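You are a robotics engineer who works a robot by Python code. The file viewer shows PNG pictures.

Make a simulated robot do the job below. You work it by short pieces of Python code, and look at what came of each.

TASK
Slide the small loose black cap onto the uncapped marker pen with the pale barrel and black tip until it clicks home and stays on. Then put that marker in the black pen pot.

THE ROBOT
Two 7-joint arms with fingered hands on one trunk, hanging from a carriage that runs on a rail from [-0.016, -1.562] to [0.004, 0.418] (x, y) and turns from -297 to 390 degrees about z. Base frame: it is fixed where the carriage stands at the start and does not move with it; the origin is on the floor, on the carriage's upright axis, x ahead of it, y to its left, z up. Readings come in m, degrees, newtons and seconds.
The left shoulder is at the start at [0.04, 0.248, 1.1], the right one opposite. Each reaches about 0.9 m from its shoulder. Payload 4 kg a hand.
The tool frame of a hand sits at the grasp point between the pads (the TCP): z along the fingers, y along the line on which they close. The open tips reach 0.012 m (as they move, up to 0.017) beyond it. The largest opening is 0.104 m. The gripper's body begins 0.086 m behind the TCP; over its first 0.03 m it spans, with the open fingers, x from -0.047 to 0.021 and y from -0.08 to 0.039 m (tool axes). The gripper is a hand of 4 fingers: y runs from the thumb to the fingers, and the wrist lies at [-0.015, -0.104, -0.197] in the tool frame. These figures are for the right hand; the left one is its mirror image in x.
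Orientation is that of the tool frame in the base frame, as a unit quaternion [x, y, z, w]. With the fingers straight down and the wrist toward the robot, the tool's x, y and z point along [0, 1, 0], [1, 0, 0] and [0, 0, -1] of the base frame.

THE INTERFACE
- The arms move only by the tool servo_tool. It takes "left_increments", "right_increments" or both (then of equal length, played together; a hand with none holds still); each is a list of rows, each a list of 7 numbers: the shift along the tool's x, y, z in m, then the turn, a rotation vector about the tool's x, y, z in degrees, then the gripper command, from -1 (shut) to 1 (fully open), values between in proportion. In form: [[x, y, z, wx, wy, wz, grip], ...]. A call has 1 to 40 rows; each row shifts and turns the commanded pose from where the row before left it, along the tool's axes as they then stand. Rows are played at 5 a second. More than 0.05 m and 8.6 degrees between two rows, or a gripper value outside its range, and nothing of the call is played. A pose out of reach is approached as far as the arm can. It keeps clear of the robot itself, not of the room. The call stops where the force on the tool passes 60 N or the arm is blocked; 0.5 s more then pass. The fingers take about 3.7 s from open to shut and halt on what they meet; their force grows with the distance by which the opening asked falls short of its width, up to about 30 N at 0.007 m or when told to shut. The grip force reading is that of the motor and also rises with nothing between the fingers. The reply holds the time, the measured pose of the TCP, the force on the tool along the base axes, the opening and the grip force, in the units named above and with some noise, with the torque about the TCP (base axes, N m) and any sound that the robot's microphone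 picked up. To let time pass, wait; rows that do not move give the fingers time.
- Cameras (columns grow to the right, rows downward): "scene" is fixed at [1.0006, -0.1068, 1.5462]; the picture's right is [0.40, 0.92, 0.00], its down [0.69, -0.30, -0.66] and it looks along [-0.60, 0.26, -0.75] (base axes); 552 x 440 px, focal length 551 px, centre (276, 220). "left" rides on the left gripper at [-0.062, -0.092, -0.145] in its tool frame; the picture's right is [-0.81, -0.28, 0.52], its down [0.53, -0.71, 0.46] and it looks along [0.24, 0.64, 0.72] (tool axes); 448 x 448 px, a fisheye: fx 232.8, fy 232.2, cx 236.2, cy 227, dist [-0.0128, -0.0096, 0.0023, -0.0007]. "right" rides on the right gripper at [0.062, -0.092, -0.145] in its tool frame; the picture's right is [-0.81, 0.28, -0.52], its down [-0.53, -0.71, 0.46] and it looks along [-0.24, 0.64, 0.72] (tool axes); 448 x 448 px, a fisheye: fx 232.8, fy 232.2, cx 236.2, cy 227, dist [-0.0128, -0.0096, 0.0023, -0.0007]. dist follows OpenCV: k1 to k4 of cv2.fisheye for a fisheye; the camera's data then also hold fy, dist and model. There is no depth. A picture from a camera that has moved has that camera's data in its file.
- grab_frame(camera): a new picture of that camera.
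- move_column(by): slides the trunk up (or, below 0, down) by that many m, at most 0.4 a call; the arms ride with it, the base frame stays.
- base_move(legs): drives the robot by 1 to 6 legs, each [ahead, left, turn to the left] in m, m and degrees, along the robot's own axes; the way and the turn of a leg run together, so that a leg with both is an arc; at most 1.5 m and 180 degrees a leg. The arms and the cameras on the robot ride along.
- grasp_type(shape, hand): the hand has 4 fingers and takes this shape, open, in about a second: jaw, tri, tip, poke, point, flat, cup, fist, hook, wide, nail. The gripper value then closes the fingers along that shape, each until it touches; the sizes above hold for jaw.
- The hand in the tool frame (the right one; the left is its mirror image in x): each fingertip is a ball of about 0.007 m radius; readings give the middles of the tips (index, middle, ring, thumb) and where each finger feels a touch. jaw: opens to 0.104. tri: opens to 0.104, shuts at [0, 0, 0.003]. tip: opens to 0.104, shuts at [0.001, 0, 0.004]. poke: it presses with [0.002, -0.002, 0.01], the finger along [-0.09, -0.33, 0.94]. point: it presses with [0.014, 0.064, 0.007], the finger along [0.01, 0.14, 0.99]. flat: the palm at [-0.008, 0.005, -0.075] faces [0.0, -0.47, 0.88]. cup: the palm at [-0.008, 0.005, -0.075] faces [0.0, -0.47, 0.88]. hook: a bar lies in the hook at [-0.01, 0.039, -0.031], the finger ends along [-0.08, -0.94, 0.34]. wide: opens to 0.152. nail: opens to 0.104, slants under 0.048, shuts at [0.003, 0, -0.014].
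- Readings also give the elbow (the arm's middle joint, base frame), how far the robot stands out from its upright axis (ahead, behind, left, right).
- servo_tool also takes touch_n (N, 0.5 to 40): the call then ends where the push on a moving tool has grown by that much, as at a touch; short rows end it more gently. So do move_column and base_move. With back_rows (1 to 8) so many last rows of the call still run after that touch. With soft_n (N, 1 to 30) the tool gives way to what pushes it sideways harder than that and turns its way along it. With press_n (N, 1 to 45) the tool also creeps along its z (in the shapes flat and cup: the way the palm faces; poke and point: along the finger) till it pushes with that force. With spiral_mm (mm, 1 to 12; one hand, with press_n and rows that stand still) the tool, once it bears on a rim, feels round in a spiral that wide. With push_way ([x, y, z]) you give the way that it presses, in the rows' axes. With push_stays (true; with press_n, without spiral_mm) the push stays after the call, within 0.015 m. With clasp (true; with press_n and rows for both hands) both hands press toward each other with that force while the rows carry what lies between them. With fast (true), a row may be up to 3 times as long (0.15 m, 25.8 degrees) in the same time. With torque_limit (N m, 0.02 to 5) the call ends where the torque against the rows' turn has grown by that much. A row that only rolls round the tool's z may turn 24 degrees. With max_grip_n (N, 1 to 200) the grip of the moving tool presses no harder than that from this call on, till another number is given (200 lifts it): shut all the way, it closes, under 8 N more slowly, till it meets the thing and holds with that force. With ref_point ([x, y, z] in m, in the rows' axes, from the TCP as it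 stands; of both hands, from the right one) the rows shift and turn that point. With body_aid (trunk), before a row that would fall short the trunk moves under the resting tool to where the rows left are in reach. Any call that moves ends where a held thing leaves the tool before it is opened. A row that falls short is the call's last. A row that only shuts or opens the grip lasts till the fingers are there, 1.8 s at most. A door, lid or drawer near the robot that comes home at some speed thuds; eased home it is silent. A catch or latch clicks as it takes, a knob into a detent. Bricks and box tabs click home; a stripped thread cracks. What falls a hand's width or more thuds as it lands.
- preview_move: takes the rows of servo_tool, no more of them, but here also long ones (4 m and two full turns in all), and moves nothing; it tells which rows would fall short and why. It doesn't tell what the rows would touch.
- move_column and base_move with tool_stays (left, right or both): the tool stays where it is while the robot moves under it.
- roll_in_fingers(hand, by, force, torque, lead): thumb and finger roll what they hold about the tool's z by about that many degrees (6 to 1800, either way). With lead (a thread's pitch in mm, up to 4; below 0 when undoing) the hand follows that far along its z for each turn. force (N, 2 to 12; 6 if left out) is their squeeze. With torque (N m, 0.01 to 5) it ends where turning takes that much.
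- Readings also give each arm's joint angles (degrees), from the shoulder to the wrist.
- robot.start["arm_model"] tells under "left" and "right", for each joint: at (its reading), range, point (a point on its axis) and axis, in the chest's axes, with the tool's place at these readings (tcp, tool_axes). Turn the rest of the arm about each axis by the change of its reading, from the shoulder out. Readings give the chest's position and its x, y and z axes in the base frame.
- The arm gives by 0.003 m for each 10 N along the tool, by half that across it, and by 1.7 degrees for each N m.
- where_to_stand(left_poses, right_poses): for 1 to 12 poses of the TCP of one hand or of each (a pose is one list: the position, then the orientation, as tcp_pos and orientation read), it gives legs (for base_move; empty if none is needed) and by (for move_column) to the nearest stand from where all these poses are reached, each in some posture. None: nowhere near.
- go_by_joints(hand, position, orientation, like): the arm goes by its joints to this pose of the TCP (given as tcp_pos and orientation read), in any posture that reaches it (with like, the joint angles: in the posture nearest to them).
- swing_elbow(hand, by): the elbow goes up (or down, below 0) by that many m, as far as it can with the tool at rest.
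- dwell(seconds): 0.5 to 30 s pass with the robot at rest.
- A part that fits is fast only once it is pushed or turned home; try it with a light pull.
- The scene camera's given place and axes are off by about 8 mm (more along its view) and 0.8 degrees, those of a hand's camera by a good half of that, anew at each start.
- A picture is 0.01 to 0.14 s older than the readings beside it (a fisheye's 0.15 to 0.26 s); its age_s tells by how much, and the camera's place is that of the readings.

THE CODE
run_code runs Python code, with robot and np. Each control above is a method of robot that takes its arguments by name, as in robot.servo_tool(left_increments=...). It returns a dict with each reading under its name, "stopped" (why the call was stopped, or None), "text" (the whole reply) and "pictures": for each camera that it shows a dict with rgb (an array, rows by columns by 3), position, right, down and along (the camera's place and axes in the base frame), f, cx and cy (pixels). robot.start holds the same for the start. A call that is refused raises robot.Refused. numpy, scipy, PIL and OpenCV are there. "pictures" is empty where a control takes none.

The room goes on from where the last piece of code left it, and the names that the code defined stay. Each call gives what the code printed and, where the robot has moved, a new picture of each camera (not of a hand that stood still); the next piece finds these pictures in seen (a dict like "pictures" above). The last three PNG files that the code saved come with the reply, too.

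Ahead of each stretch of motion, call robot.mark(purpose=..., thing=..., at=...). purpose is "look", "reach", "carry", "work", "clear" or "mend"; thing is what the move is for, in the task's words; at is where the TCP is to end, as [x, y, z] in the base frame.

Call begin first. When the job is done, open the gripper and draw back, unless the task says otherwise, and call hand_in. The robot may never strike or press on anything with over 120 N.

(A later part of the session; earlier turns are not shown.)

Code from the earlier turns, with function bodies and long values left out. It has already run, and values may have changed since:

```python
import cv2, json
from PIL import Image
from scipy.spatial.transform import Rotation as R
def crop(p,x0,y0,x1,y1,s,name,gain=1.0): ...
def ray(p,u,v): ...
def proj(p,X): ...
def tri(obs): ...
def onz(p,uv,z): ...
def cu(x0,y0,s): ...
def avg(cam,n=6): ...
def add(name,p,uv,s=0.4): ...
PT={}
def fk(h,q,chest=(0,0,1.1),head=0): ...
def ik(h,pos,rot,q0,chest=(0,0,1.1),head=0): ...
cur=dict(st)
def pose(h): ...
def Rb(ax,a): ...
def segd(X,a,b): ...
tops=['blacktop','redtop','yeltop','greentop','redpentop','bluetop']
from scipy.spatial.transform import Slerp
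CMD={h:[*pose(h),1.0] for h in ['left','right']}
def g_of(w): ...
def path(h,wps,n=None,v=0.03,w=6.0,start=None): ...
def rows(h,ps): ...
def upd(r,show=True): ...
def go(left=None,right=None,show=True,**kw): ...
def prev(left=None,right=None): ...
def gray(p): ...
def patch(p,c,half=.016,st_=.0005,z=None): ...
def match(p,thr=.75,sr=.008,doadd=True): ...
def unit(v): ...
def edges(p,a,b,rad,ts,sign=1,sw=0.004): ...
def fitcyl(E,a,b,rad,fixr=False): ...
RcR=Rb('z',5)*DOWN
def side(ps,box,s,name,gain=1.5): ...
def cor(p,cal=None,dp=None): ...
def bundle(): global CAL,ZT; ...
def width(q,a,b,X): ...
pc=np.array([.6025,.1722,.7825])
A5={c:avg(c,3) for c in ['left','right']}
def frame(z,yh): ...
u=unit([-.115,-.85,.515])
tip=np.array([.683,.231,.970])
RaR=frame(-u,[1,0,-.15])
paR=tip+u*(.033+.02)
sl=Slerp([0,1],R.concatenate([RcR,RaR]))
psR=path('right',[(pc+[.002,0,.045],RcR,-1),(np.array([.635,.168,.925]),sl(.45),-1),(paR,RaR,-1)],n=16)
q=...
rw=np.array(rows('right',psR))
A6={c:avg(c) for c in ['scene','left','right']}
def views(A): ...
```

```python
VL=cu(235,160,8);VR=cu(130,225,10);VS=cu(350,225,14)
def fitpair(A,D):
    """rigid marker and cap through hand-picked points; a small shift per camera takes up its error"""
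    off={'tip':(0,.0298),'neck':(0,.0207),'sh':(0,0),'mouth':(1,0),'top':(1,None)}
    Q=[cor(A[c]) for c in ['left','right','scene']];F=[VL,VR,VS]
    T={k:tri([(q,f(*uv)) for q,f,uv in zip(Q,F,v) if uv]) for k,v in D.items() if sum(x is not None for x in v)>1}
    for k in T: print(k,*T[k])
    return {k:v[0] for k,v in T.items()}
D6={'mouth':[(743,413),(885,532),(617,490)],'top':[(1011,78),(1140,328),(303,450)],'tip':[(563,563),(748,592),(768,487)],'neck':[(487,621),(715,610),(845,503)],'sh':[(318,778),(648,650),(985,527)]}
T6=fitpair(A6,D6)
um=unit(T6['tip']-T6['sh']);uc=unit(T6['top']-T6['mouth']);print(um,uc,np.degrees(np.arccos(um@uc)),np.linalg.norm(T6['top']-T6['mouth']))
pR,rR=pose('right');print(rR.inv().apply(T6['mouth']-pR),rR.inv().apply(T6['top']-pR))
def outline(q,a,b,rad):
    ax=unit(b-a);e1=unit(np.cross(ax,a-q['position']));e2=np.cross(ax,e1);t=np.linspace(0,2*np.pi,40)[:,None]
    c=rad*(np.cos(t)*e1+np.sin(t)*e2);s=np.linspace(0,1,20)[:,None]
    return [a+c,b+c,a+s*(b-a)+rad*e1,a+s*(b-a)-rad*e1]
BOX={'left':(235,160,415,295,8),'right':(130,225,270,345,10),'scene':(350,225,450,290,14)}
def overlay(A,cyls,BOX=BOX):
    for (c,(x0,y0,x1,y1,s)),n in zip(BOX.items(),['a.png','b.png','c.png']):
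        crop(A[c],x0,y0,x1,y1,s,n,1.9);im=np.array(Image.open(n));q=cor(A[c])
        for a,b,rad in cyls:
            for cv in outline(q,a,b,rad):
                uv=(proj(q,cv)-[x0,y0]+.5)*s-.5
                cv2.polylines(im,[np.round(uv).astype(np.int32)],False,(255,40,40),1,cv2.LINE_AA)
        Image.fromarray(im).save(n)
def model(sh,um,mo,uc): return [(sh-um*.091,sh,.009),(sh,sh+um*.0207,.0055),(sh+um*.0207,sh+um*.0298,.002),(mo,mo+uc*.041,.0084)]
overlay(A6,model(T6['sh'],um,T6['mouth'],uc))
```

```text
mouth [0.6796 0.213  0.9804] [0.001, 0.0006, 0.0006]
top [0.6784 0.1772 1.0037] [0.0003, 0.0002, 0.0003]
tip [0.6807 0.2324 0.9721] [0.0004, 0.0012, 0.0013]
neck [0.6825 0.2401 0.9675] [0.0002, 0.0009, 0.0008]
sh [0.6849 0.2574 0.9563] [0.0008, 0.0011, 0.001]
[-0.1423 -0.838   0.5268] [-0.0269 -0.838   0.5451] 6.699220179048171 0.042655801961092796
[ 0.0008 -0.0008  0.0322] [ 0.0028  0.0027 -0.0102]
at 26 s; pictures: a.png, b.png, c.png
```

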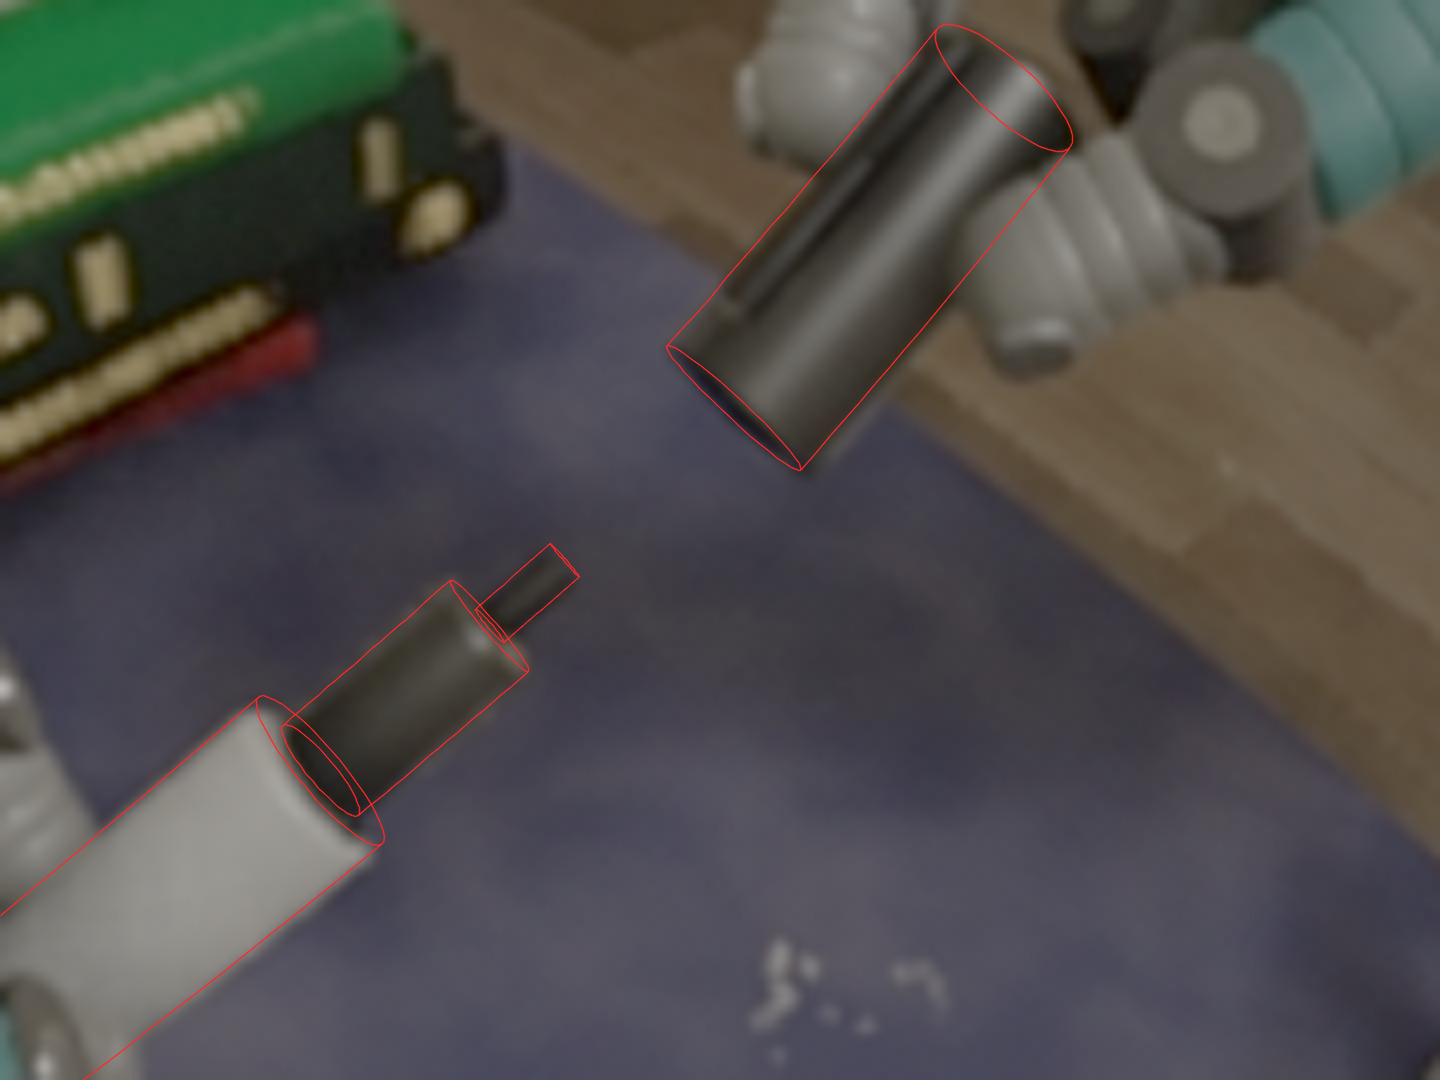

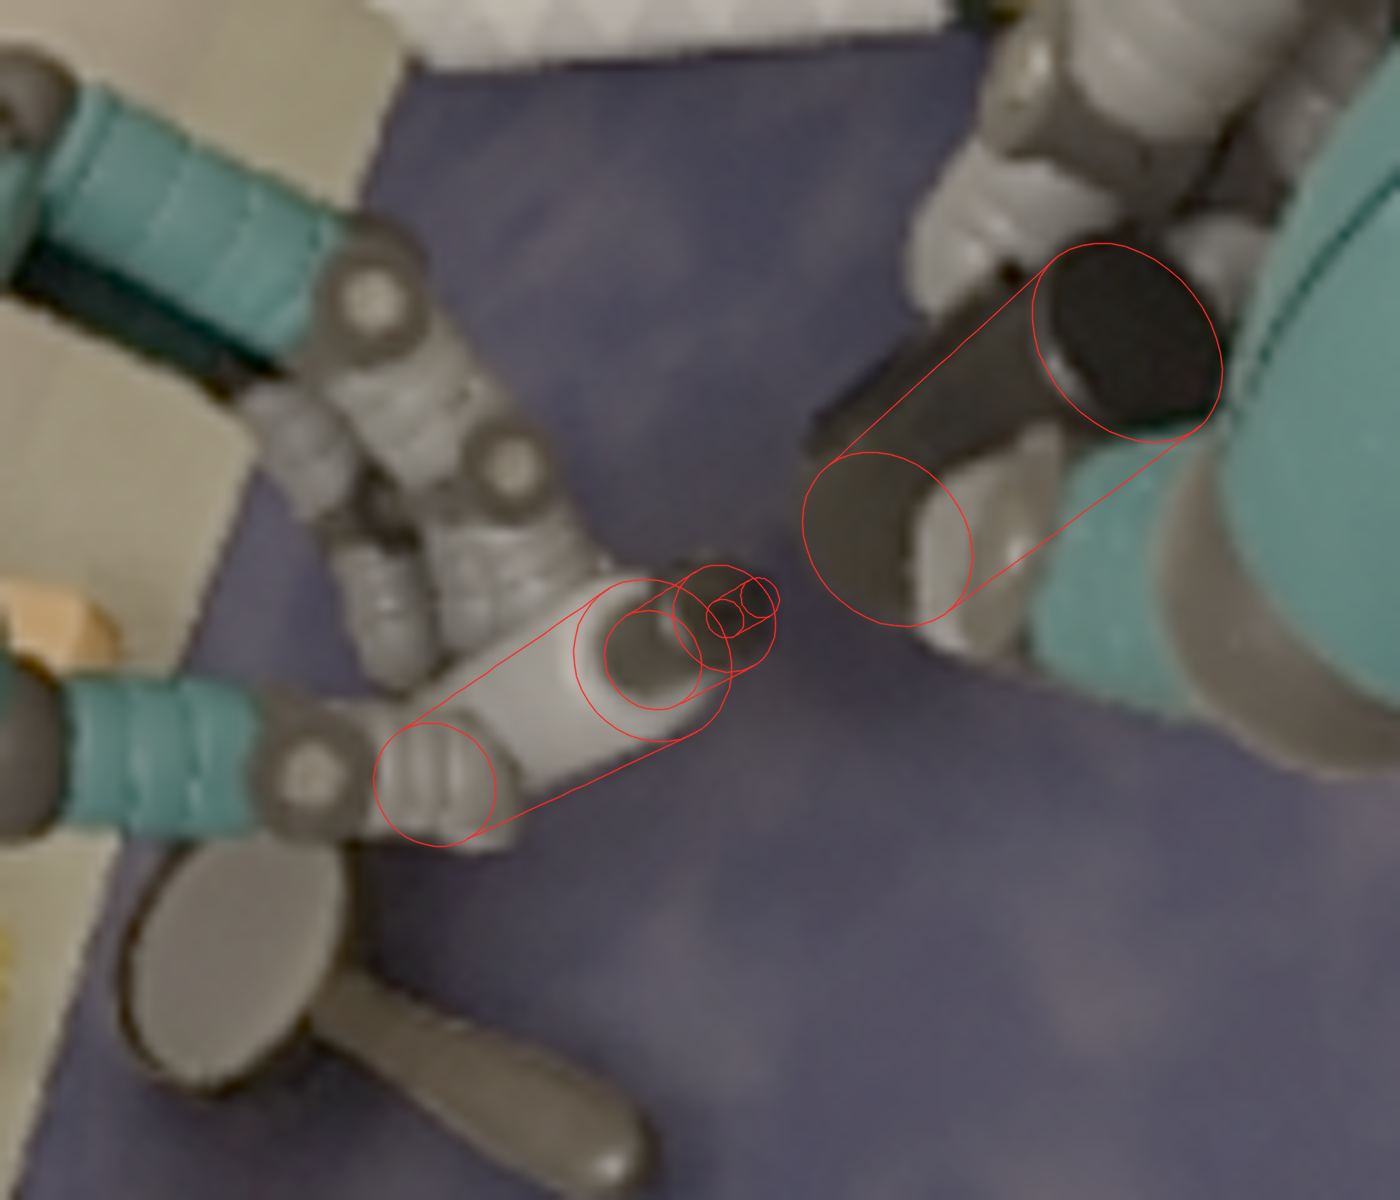

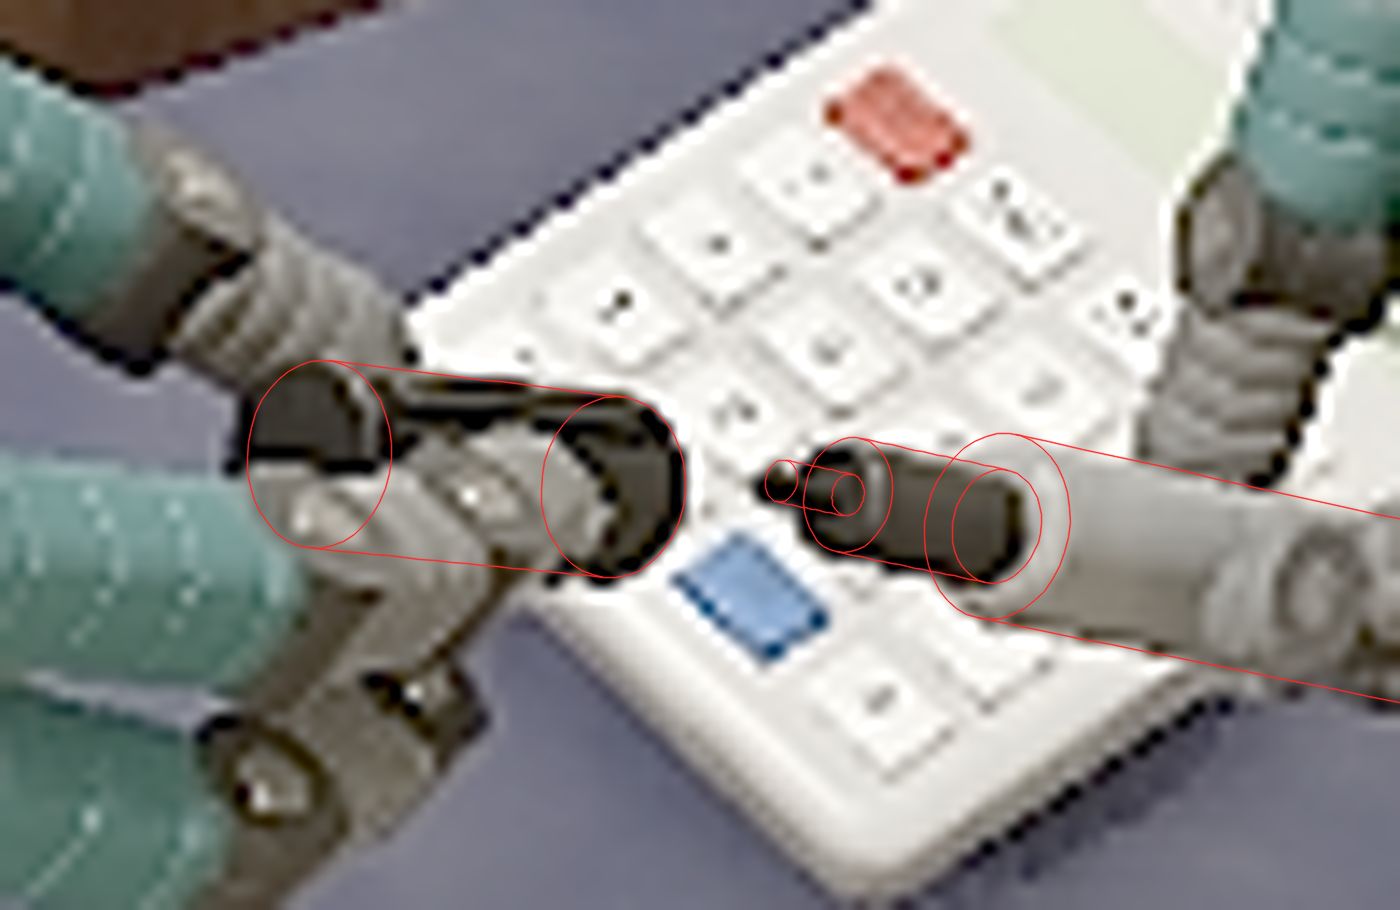

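```python
def rot_to(a,b):
    c=np.cross(a,b);return R.from_rotvec(unit(c)*np.arctan2(np.linalg.norm(c),a@b))
um=unit([-.138,-.842,.522])
dR=rot_to(uc,um);tgt=T6['tip']-um*.001
pR,rR=pose('right')
newp=tgt+dR.apply(pR-T6['mouth'])+0.5*(CMD['right'][0]-pR);newR=dR*CMD['right'][1]
print(newp-CMD['right'][0])
robot.mark(purpose='work',thing='the small loose black cap onto the marker pen',at=(newp-um*.029).tolist())
r=go(right=path('right',[(newp+um*.008,newR,-1),(newp,newR,-1)],n=5,v=.01))
A7={c:avg(c) for c in ['scene','left','right']};cur7=dict(cur)
views(A7)
```

```text
[-0.0025  0.0199 -0.0103]
clock: 27.2
left_tcp_pos: [0.6911, 0.289, 0.9457]
left_orientation: [0.769, 0.603, -0.132, 0.169]
left_wrist_force: [0.3, -0.2, -0.4]
left_torque: [-0.02, 0.02, -0.02]
left_width: 0.0079
left_grip_force: 29.9
left_shape: jaw
left_fingertips: [[-0.0047, 0.0096, 0.0027], [0.0107, 0.0092, 0.0033], [0.0274, 0.004, 0.0001], [-0.0001, -0.0133, 0.0016]]
left_touch: [[-0.0053, 0.0059, 0.0036], [0.0105, 0.0049, 0.0045], [0.0221, 0.0031, 0.0069], [0.0006, -0.0094, 0.0039]]
left_joint angles: [76.2, 53.3, -67.3, 74.5, 97.2, -53.7, 8.5]
left_elbow: [0.2533, 0.493, 1.0622]
right_tcp_pos: [0.6757, 0.2044, 0.9875]
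right_orientation: [0.683, 0.525, 0.404, -0.308]
right_wrist_force: [-0.2, 0.2, 0.6]
right_torque: [-0.02, -0.01, 0.0]
right_width: 0.0066
right_grip_force: 18.1
right_shape: tri
right_fingertips: [[0.0094, 0.01, 0.0042], [-0.0093, 0.0109, 0.0039], [-0.0246, -0.0039, -0.066], [-0.0013, -0.0114, 0.0033]]
right_touch: [[0.0072, 0.0085, 0.0036], [-0.006, 0.0072, 0.0042], -, [0.0006, -0.0082, 0.0035]]
right_joint angles: [72.0, 4.0, -70.5, 74.2, -153.8, 45.5, -64.3]
right_elbow: [0.3555, -0.243, 1.0115]
right joints allow a turn about the tool's z of: [80.0, -110.0]
trunk travel left (down, up): [-0.382, 0.381]
robot x, y, heading: [-0.0009, 0.0007, 0.1]
stands out: [0.743, 0.094, 0.566, 0.317]
chest position: [0.0003, 0.0003, 1.1011]
chest axes: [[1.0, 0.0, -0.0001], [0.0, 1.0, 0.0001], [0.0001, -0.0001, 1.0]]
right off aim [ 0.0013 -0.0015  0.0005] [ 0.14 -0.01 -0.25]
at 27 s; pictures: scene, right, a.png, b.png, c.png
```

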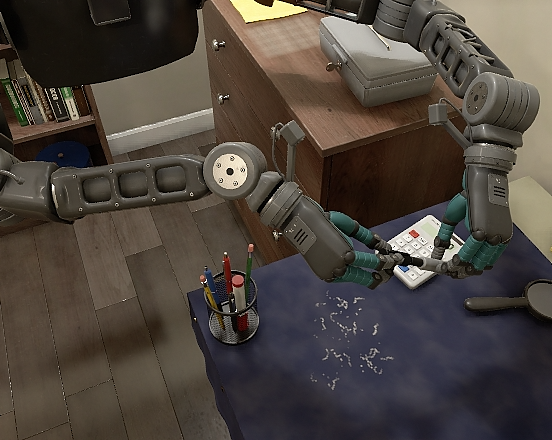

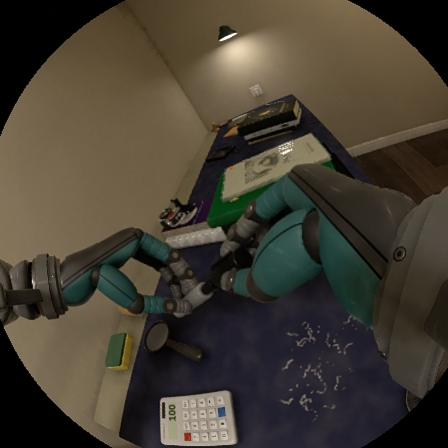

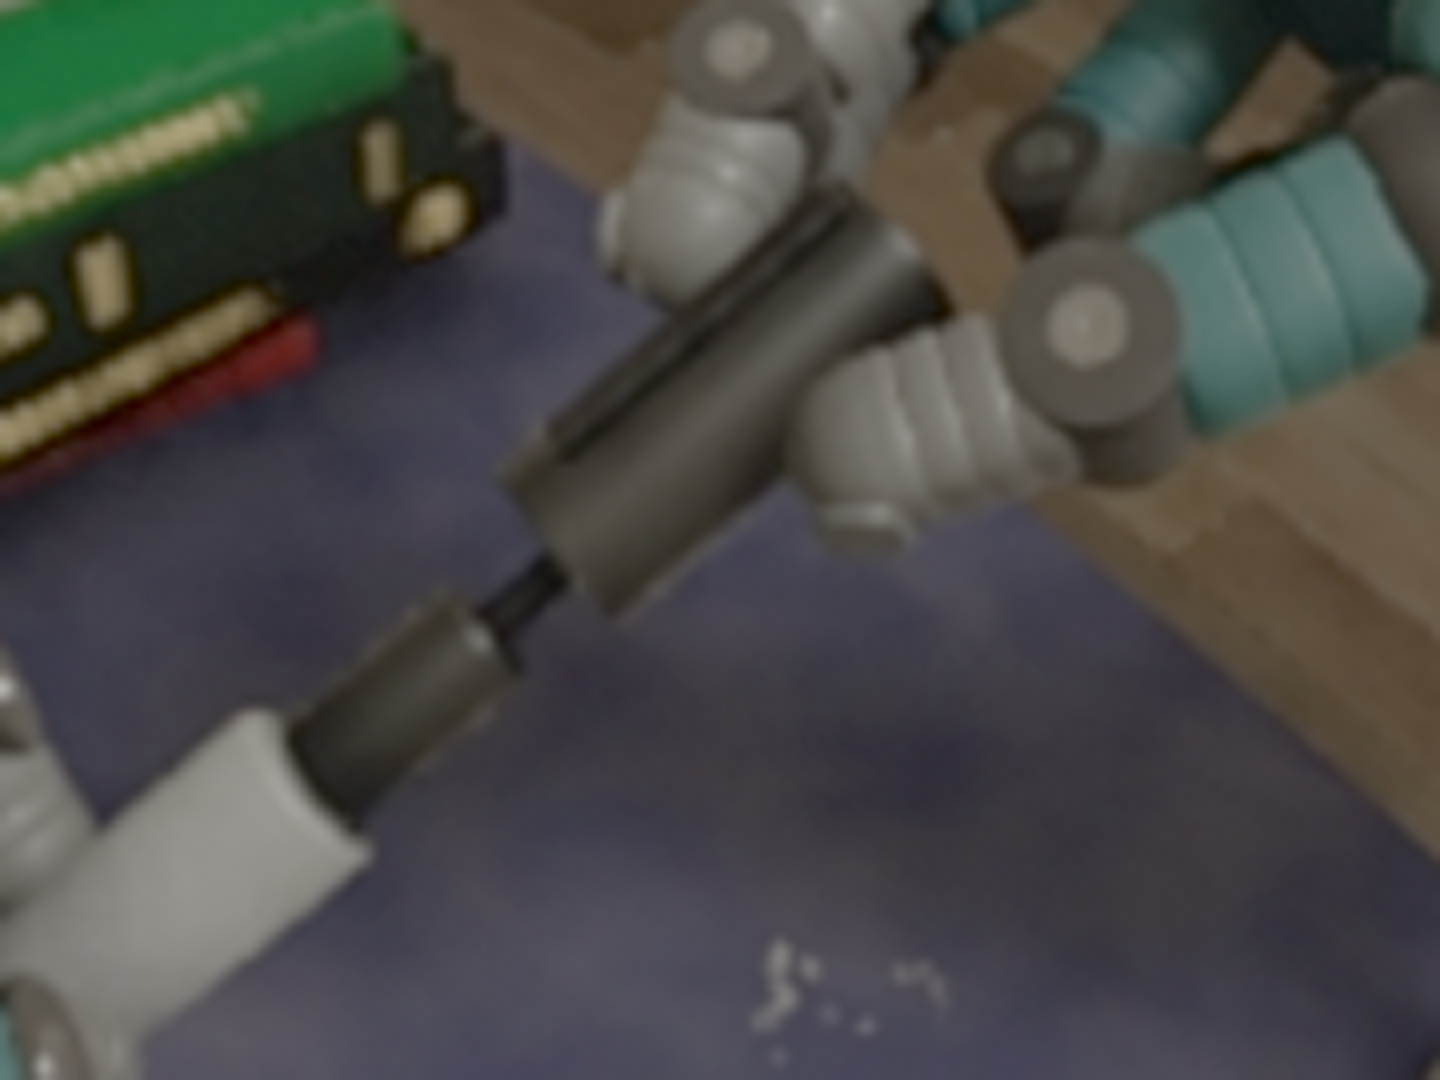

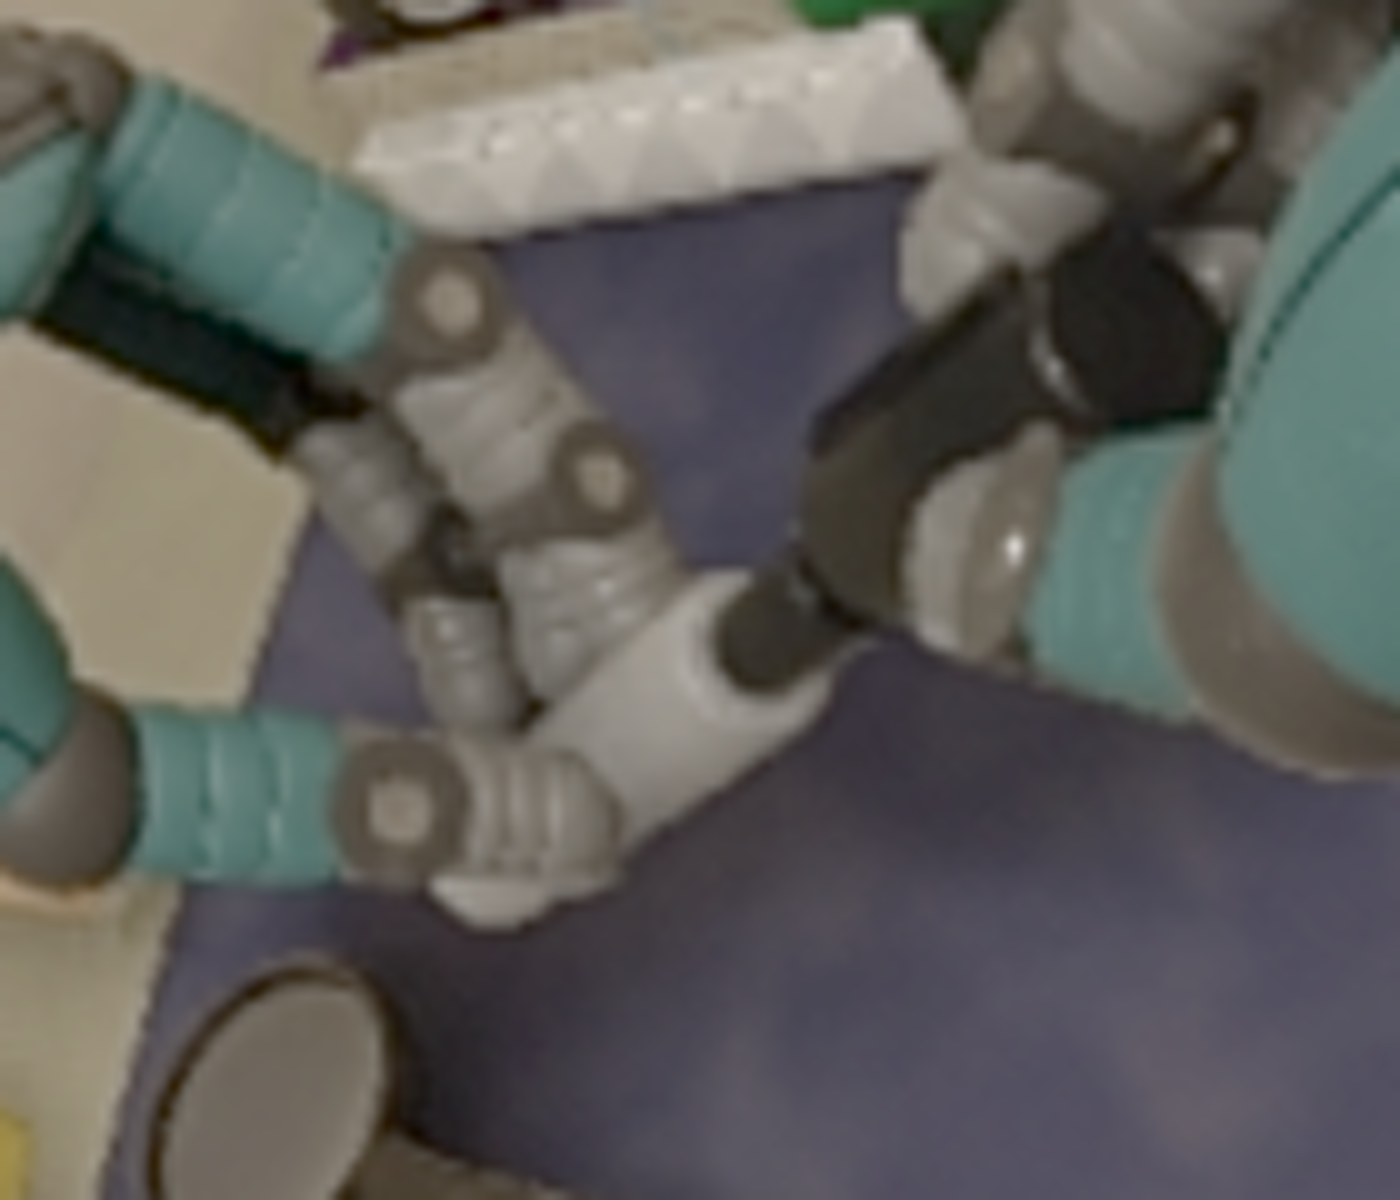

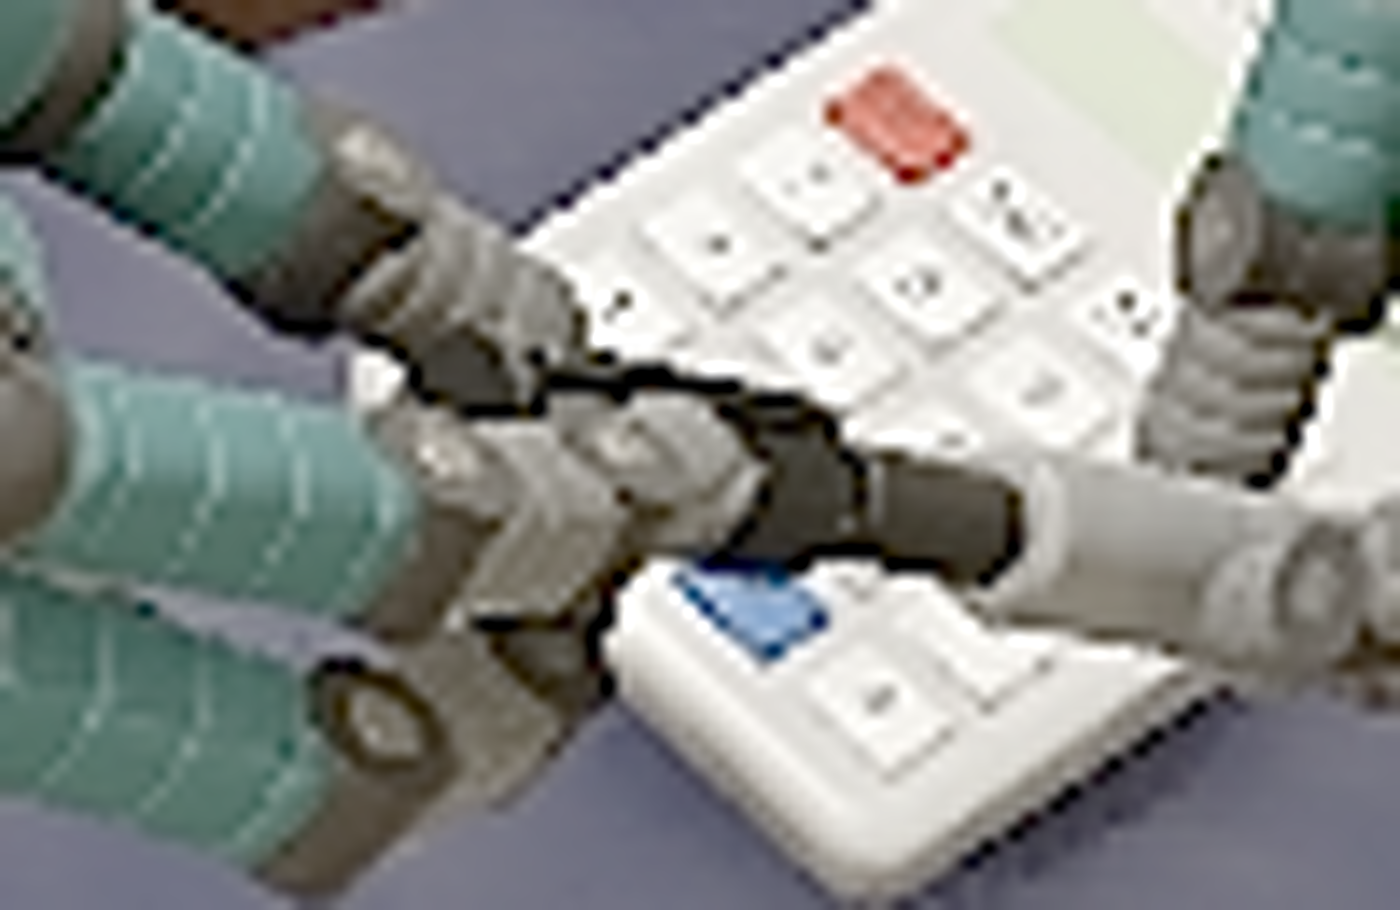

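```python
D7={'mouth':[(557,546),(882,527),(790,477)],'top':[(886,245),(1138,323),(465,415)],'neck':[(484,629),None,(845,503)],'sh':[(316,780),(770,640),(985,527)]}
T7=fitpair(A7,D7)
uc7=unit(T7['top']-T7['mouth']);print(uc7,unit(T7['neck']-T7['sh']),np.degrees(np.arccos(uc7@um)))
N=[];bb=[]
for c,f,i in [('left',VL,0),('scene',VS,2),('right',VR,1)]:
    q=cor(A7[c]);o,dm=ray(q,*f(*D7['mouth'][i]));k='neck' if D7['neck'][i] else 'sh';_,dn=ray(q,*f(*D7[k][i]))
    n=unit(np.cross(dn,um));N.append(n);bb.append(n@dm*np.linalg.norm(T7['mouth']-o));print(c,n,bb[-1],'angle',np.degrees(np.arcsin(n@uc7)))
off=np.linalg.lstsq(np.array(N+[um]),np.array(bb+[0]),rcond=None)[0];print('offset',off)
d=T7['mouth']-T7['neck'];print(d@um,d-um*(d@um),(T7['mouth']-T7['sh'])@um)
overlay(A7,model(T7['sh'],um,T7['mouth'],uc7),{'left':(260,175,360,275,10),'right':(180,240,260,320,10),'scene':(372,240,442,280,20)})
```

```text
mouth [0.6818 0.2323 0.9732] [0.0003, 0.0007, 0.0006]
top [0.6761 0.1969 0.9944] [0.0008, 0.0009, 0.0009]
neck [0.6824 0.2401 0.9664] [0.0003, 0.0003]
sh [0.6855 0.2567 0.9555] [0.0014, 0.0017, 0.0011]
[-0.1372 -0.8498  0.5089] [-0.1517 -0.8268  0.5416] 0.8726623344722663
left [-0.8504 -0.1695 -0.4982] -0.001288829761570865 angle 0.4080709632108673
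scene [-0.6125  0.4866  0.623 ] 0.001391933814707103 angle -0.7127653900956926
right [-0.5565 -0.37   -0.7439] -0.0016228642141597107 angle 0.6955797407691758
offset [0.0002 0.001  0.0016]
0.010220254532051871 [0.0008 0.0008 0.0015] 0.030297085717451783
at 27 s; pictures: a.png, b.png, c.png
```

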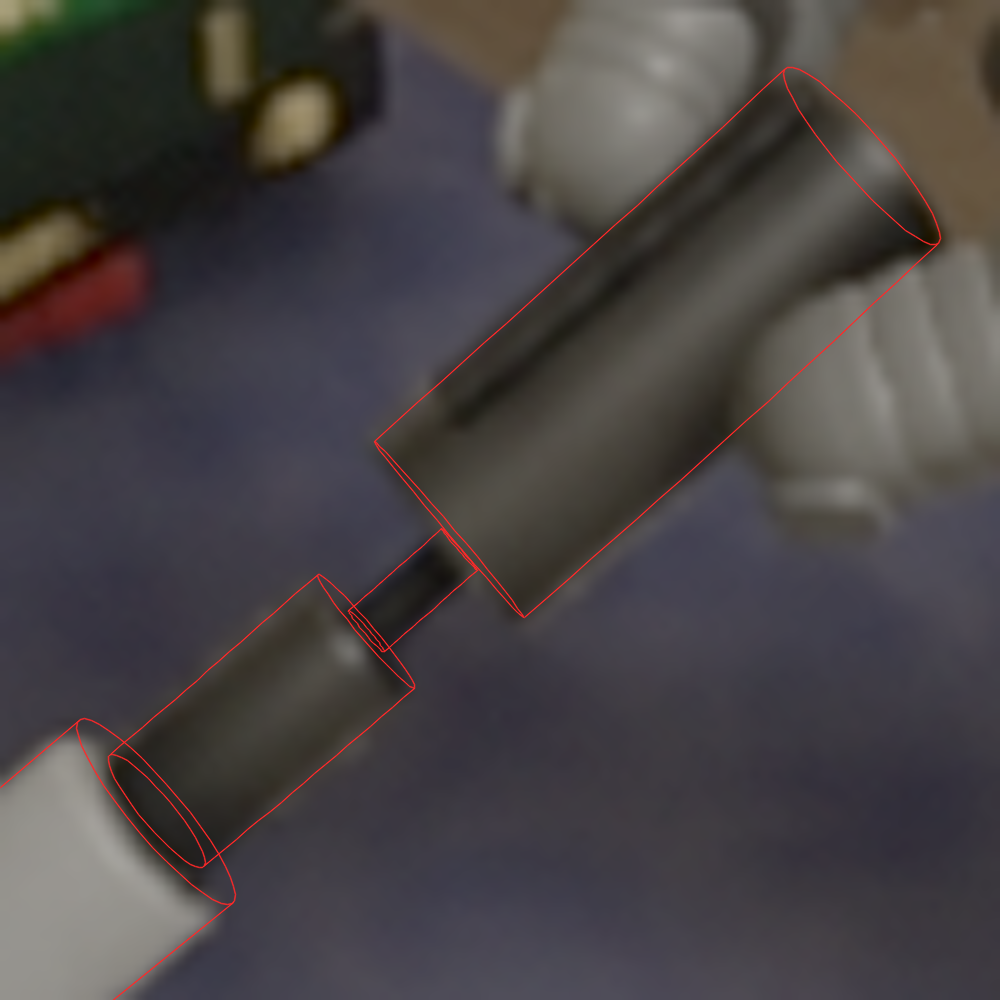

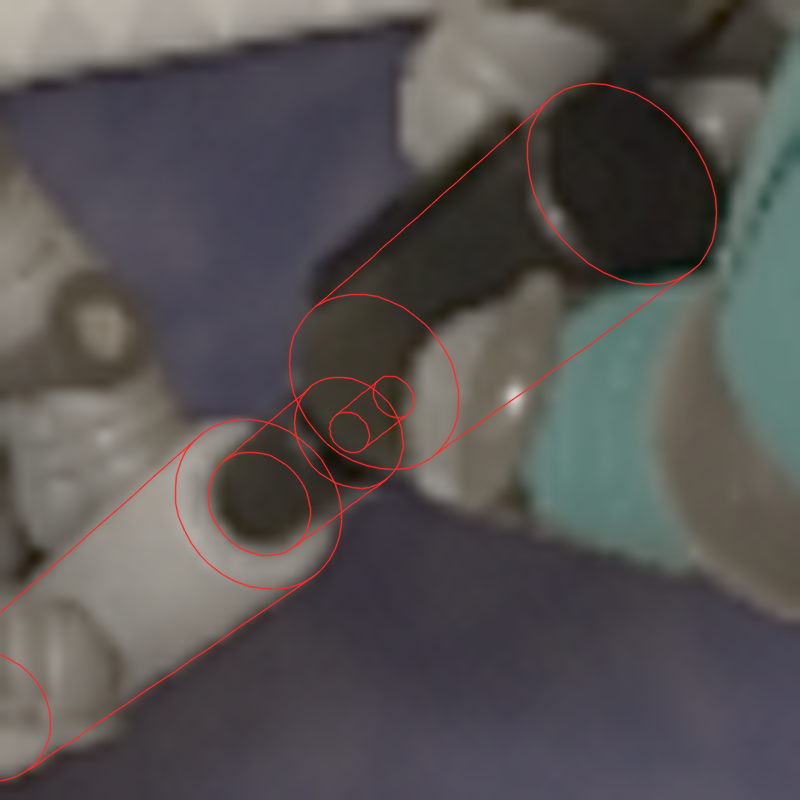

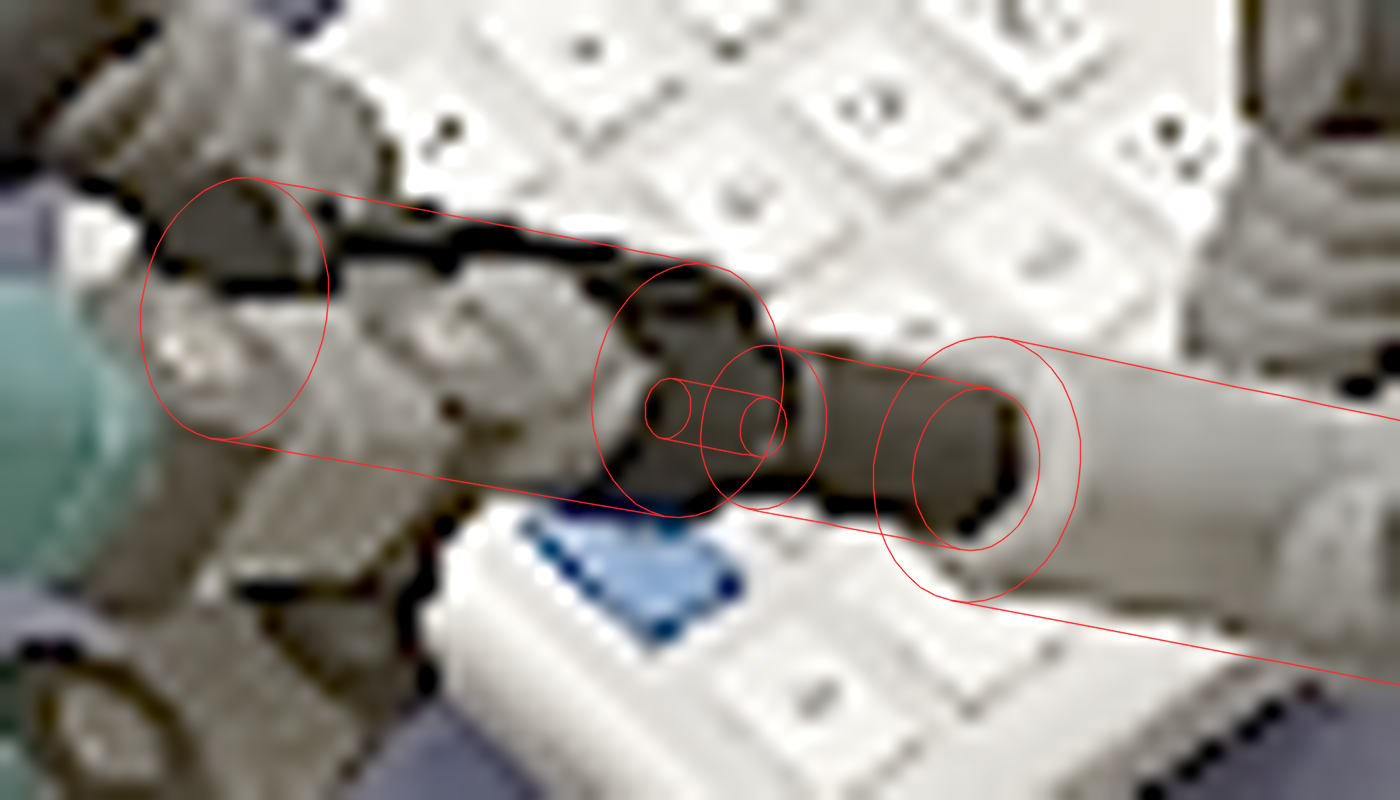

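```python
p0=CMD['right'][0]-off;Rin=CMD['right'][1]
ps=[[p0-um*s_,Rin,-1.0] for s_ in [.002,.0045,.007,.009,.011,.0135,.016,.019,.022,.025]]
r=go(right=ps,touch_n=3)
A8={c:avg(c,4) for c in ['scene','left','right']};cur8=dict(cur)
views(A8)
```

```text
clock: 29.1
left_tcp_pos: [0.691, 0.2919, 0.9452]
left_orientation: [0.769, 0.603, -0.132, 0.169]
left_wrist_force: [0.1, 0.9, -0.8]
left_torque: [0.01, -0.01, 0.01]
left_width: 0.0078
left_grip_force: 29.9
left_shape: jaw
left_fingertips: [[-0.0047, 0.0096, 0.0027], [0.0111, 0.0089, 0.0044], [0.0269, 0.0028, -0.0015], [0.0014, -0.0136, 0.0015]]
left_touch: [[-0.0051, 0.0065, 0.0041], [0.0104, 0.0052, 0.0054], [0.0234, 0.0022, 0.0054], [0.0013, -0.0088, 0.0032]]
left_joint angles: [76.1, 53.3, -67.3, 74.4, 97.2, -53.7, 8.4]
left_elbow: [0.2533, 0.493, 1.0622]
right_tcp_pos: [0.6739, 0.2139, 0.9806]
right_orientation: [0.682, 0.526, 0.404, -0.308]
right_wrist_force: [-1.1, -0.8, -0.4]
right_torque: [0.01, 0.08, 0.02]
right_width: 0.0066
right_grip_force: 17.8
right_shape: tri
right_fingertips: [[0.0094, 0.01, 0.0042], [-0.0093, 0.0109, 0.0039], [-0.0246, -0.0039, -0.066], [-0.0013, -0.0114, 0.0033]]
right_touch: [[0.0073, 0.0082, 0.0037], [-0.0063, 0.007, 0.0029], -, [0.0001, -0.0084, 0.0029]]
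right_joint angles: [73.6, 3.5, -73.6, 72.9, -153.8, 44.1, -61.4]
right_elbow: [0.3551, -0.2364, 1.0165]
right joints allow a turn about the tool's z of: [80.0, -20.0]
trunk travel left (down, up): [-0.382, 0.381]
robot x, y, heading: [-0.0009, 0.0007, 0.1]
stands out: [0.744, 0.094, 0.566, 0.314]
chest position: [0.0001, -0.0001, 1.1]
chest axes: [[1.0, 0.0, 0.0], [0.0, 1.0, 0.0], [0.0, 0.0, 1.0]]
stopped in row 7 (right hand): the force on the tool changed by as much as was asked; the commanded pose now lies on the row's line, as far along as the tool got
right off aim [-0.0037 -0.0121  0.0083] [ 0.13 -0.09 -0.11]
at 29 s; pictures: scene, right, a.png, b.png, c.png
```

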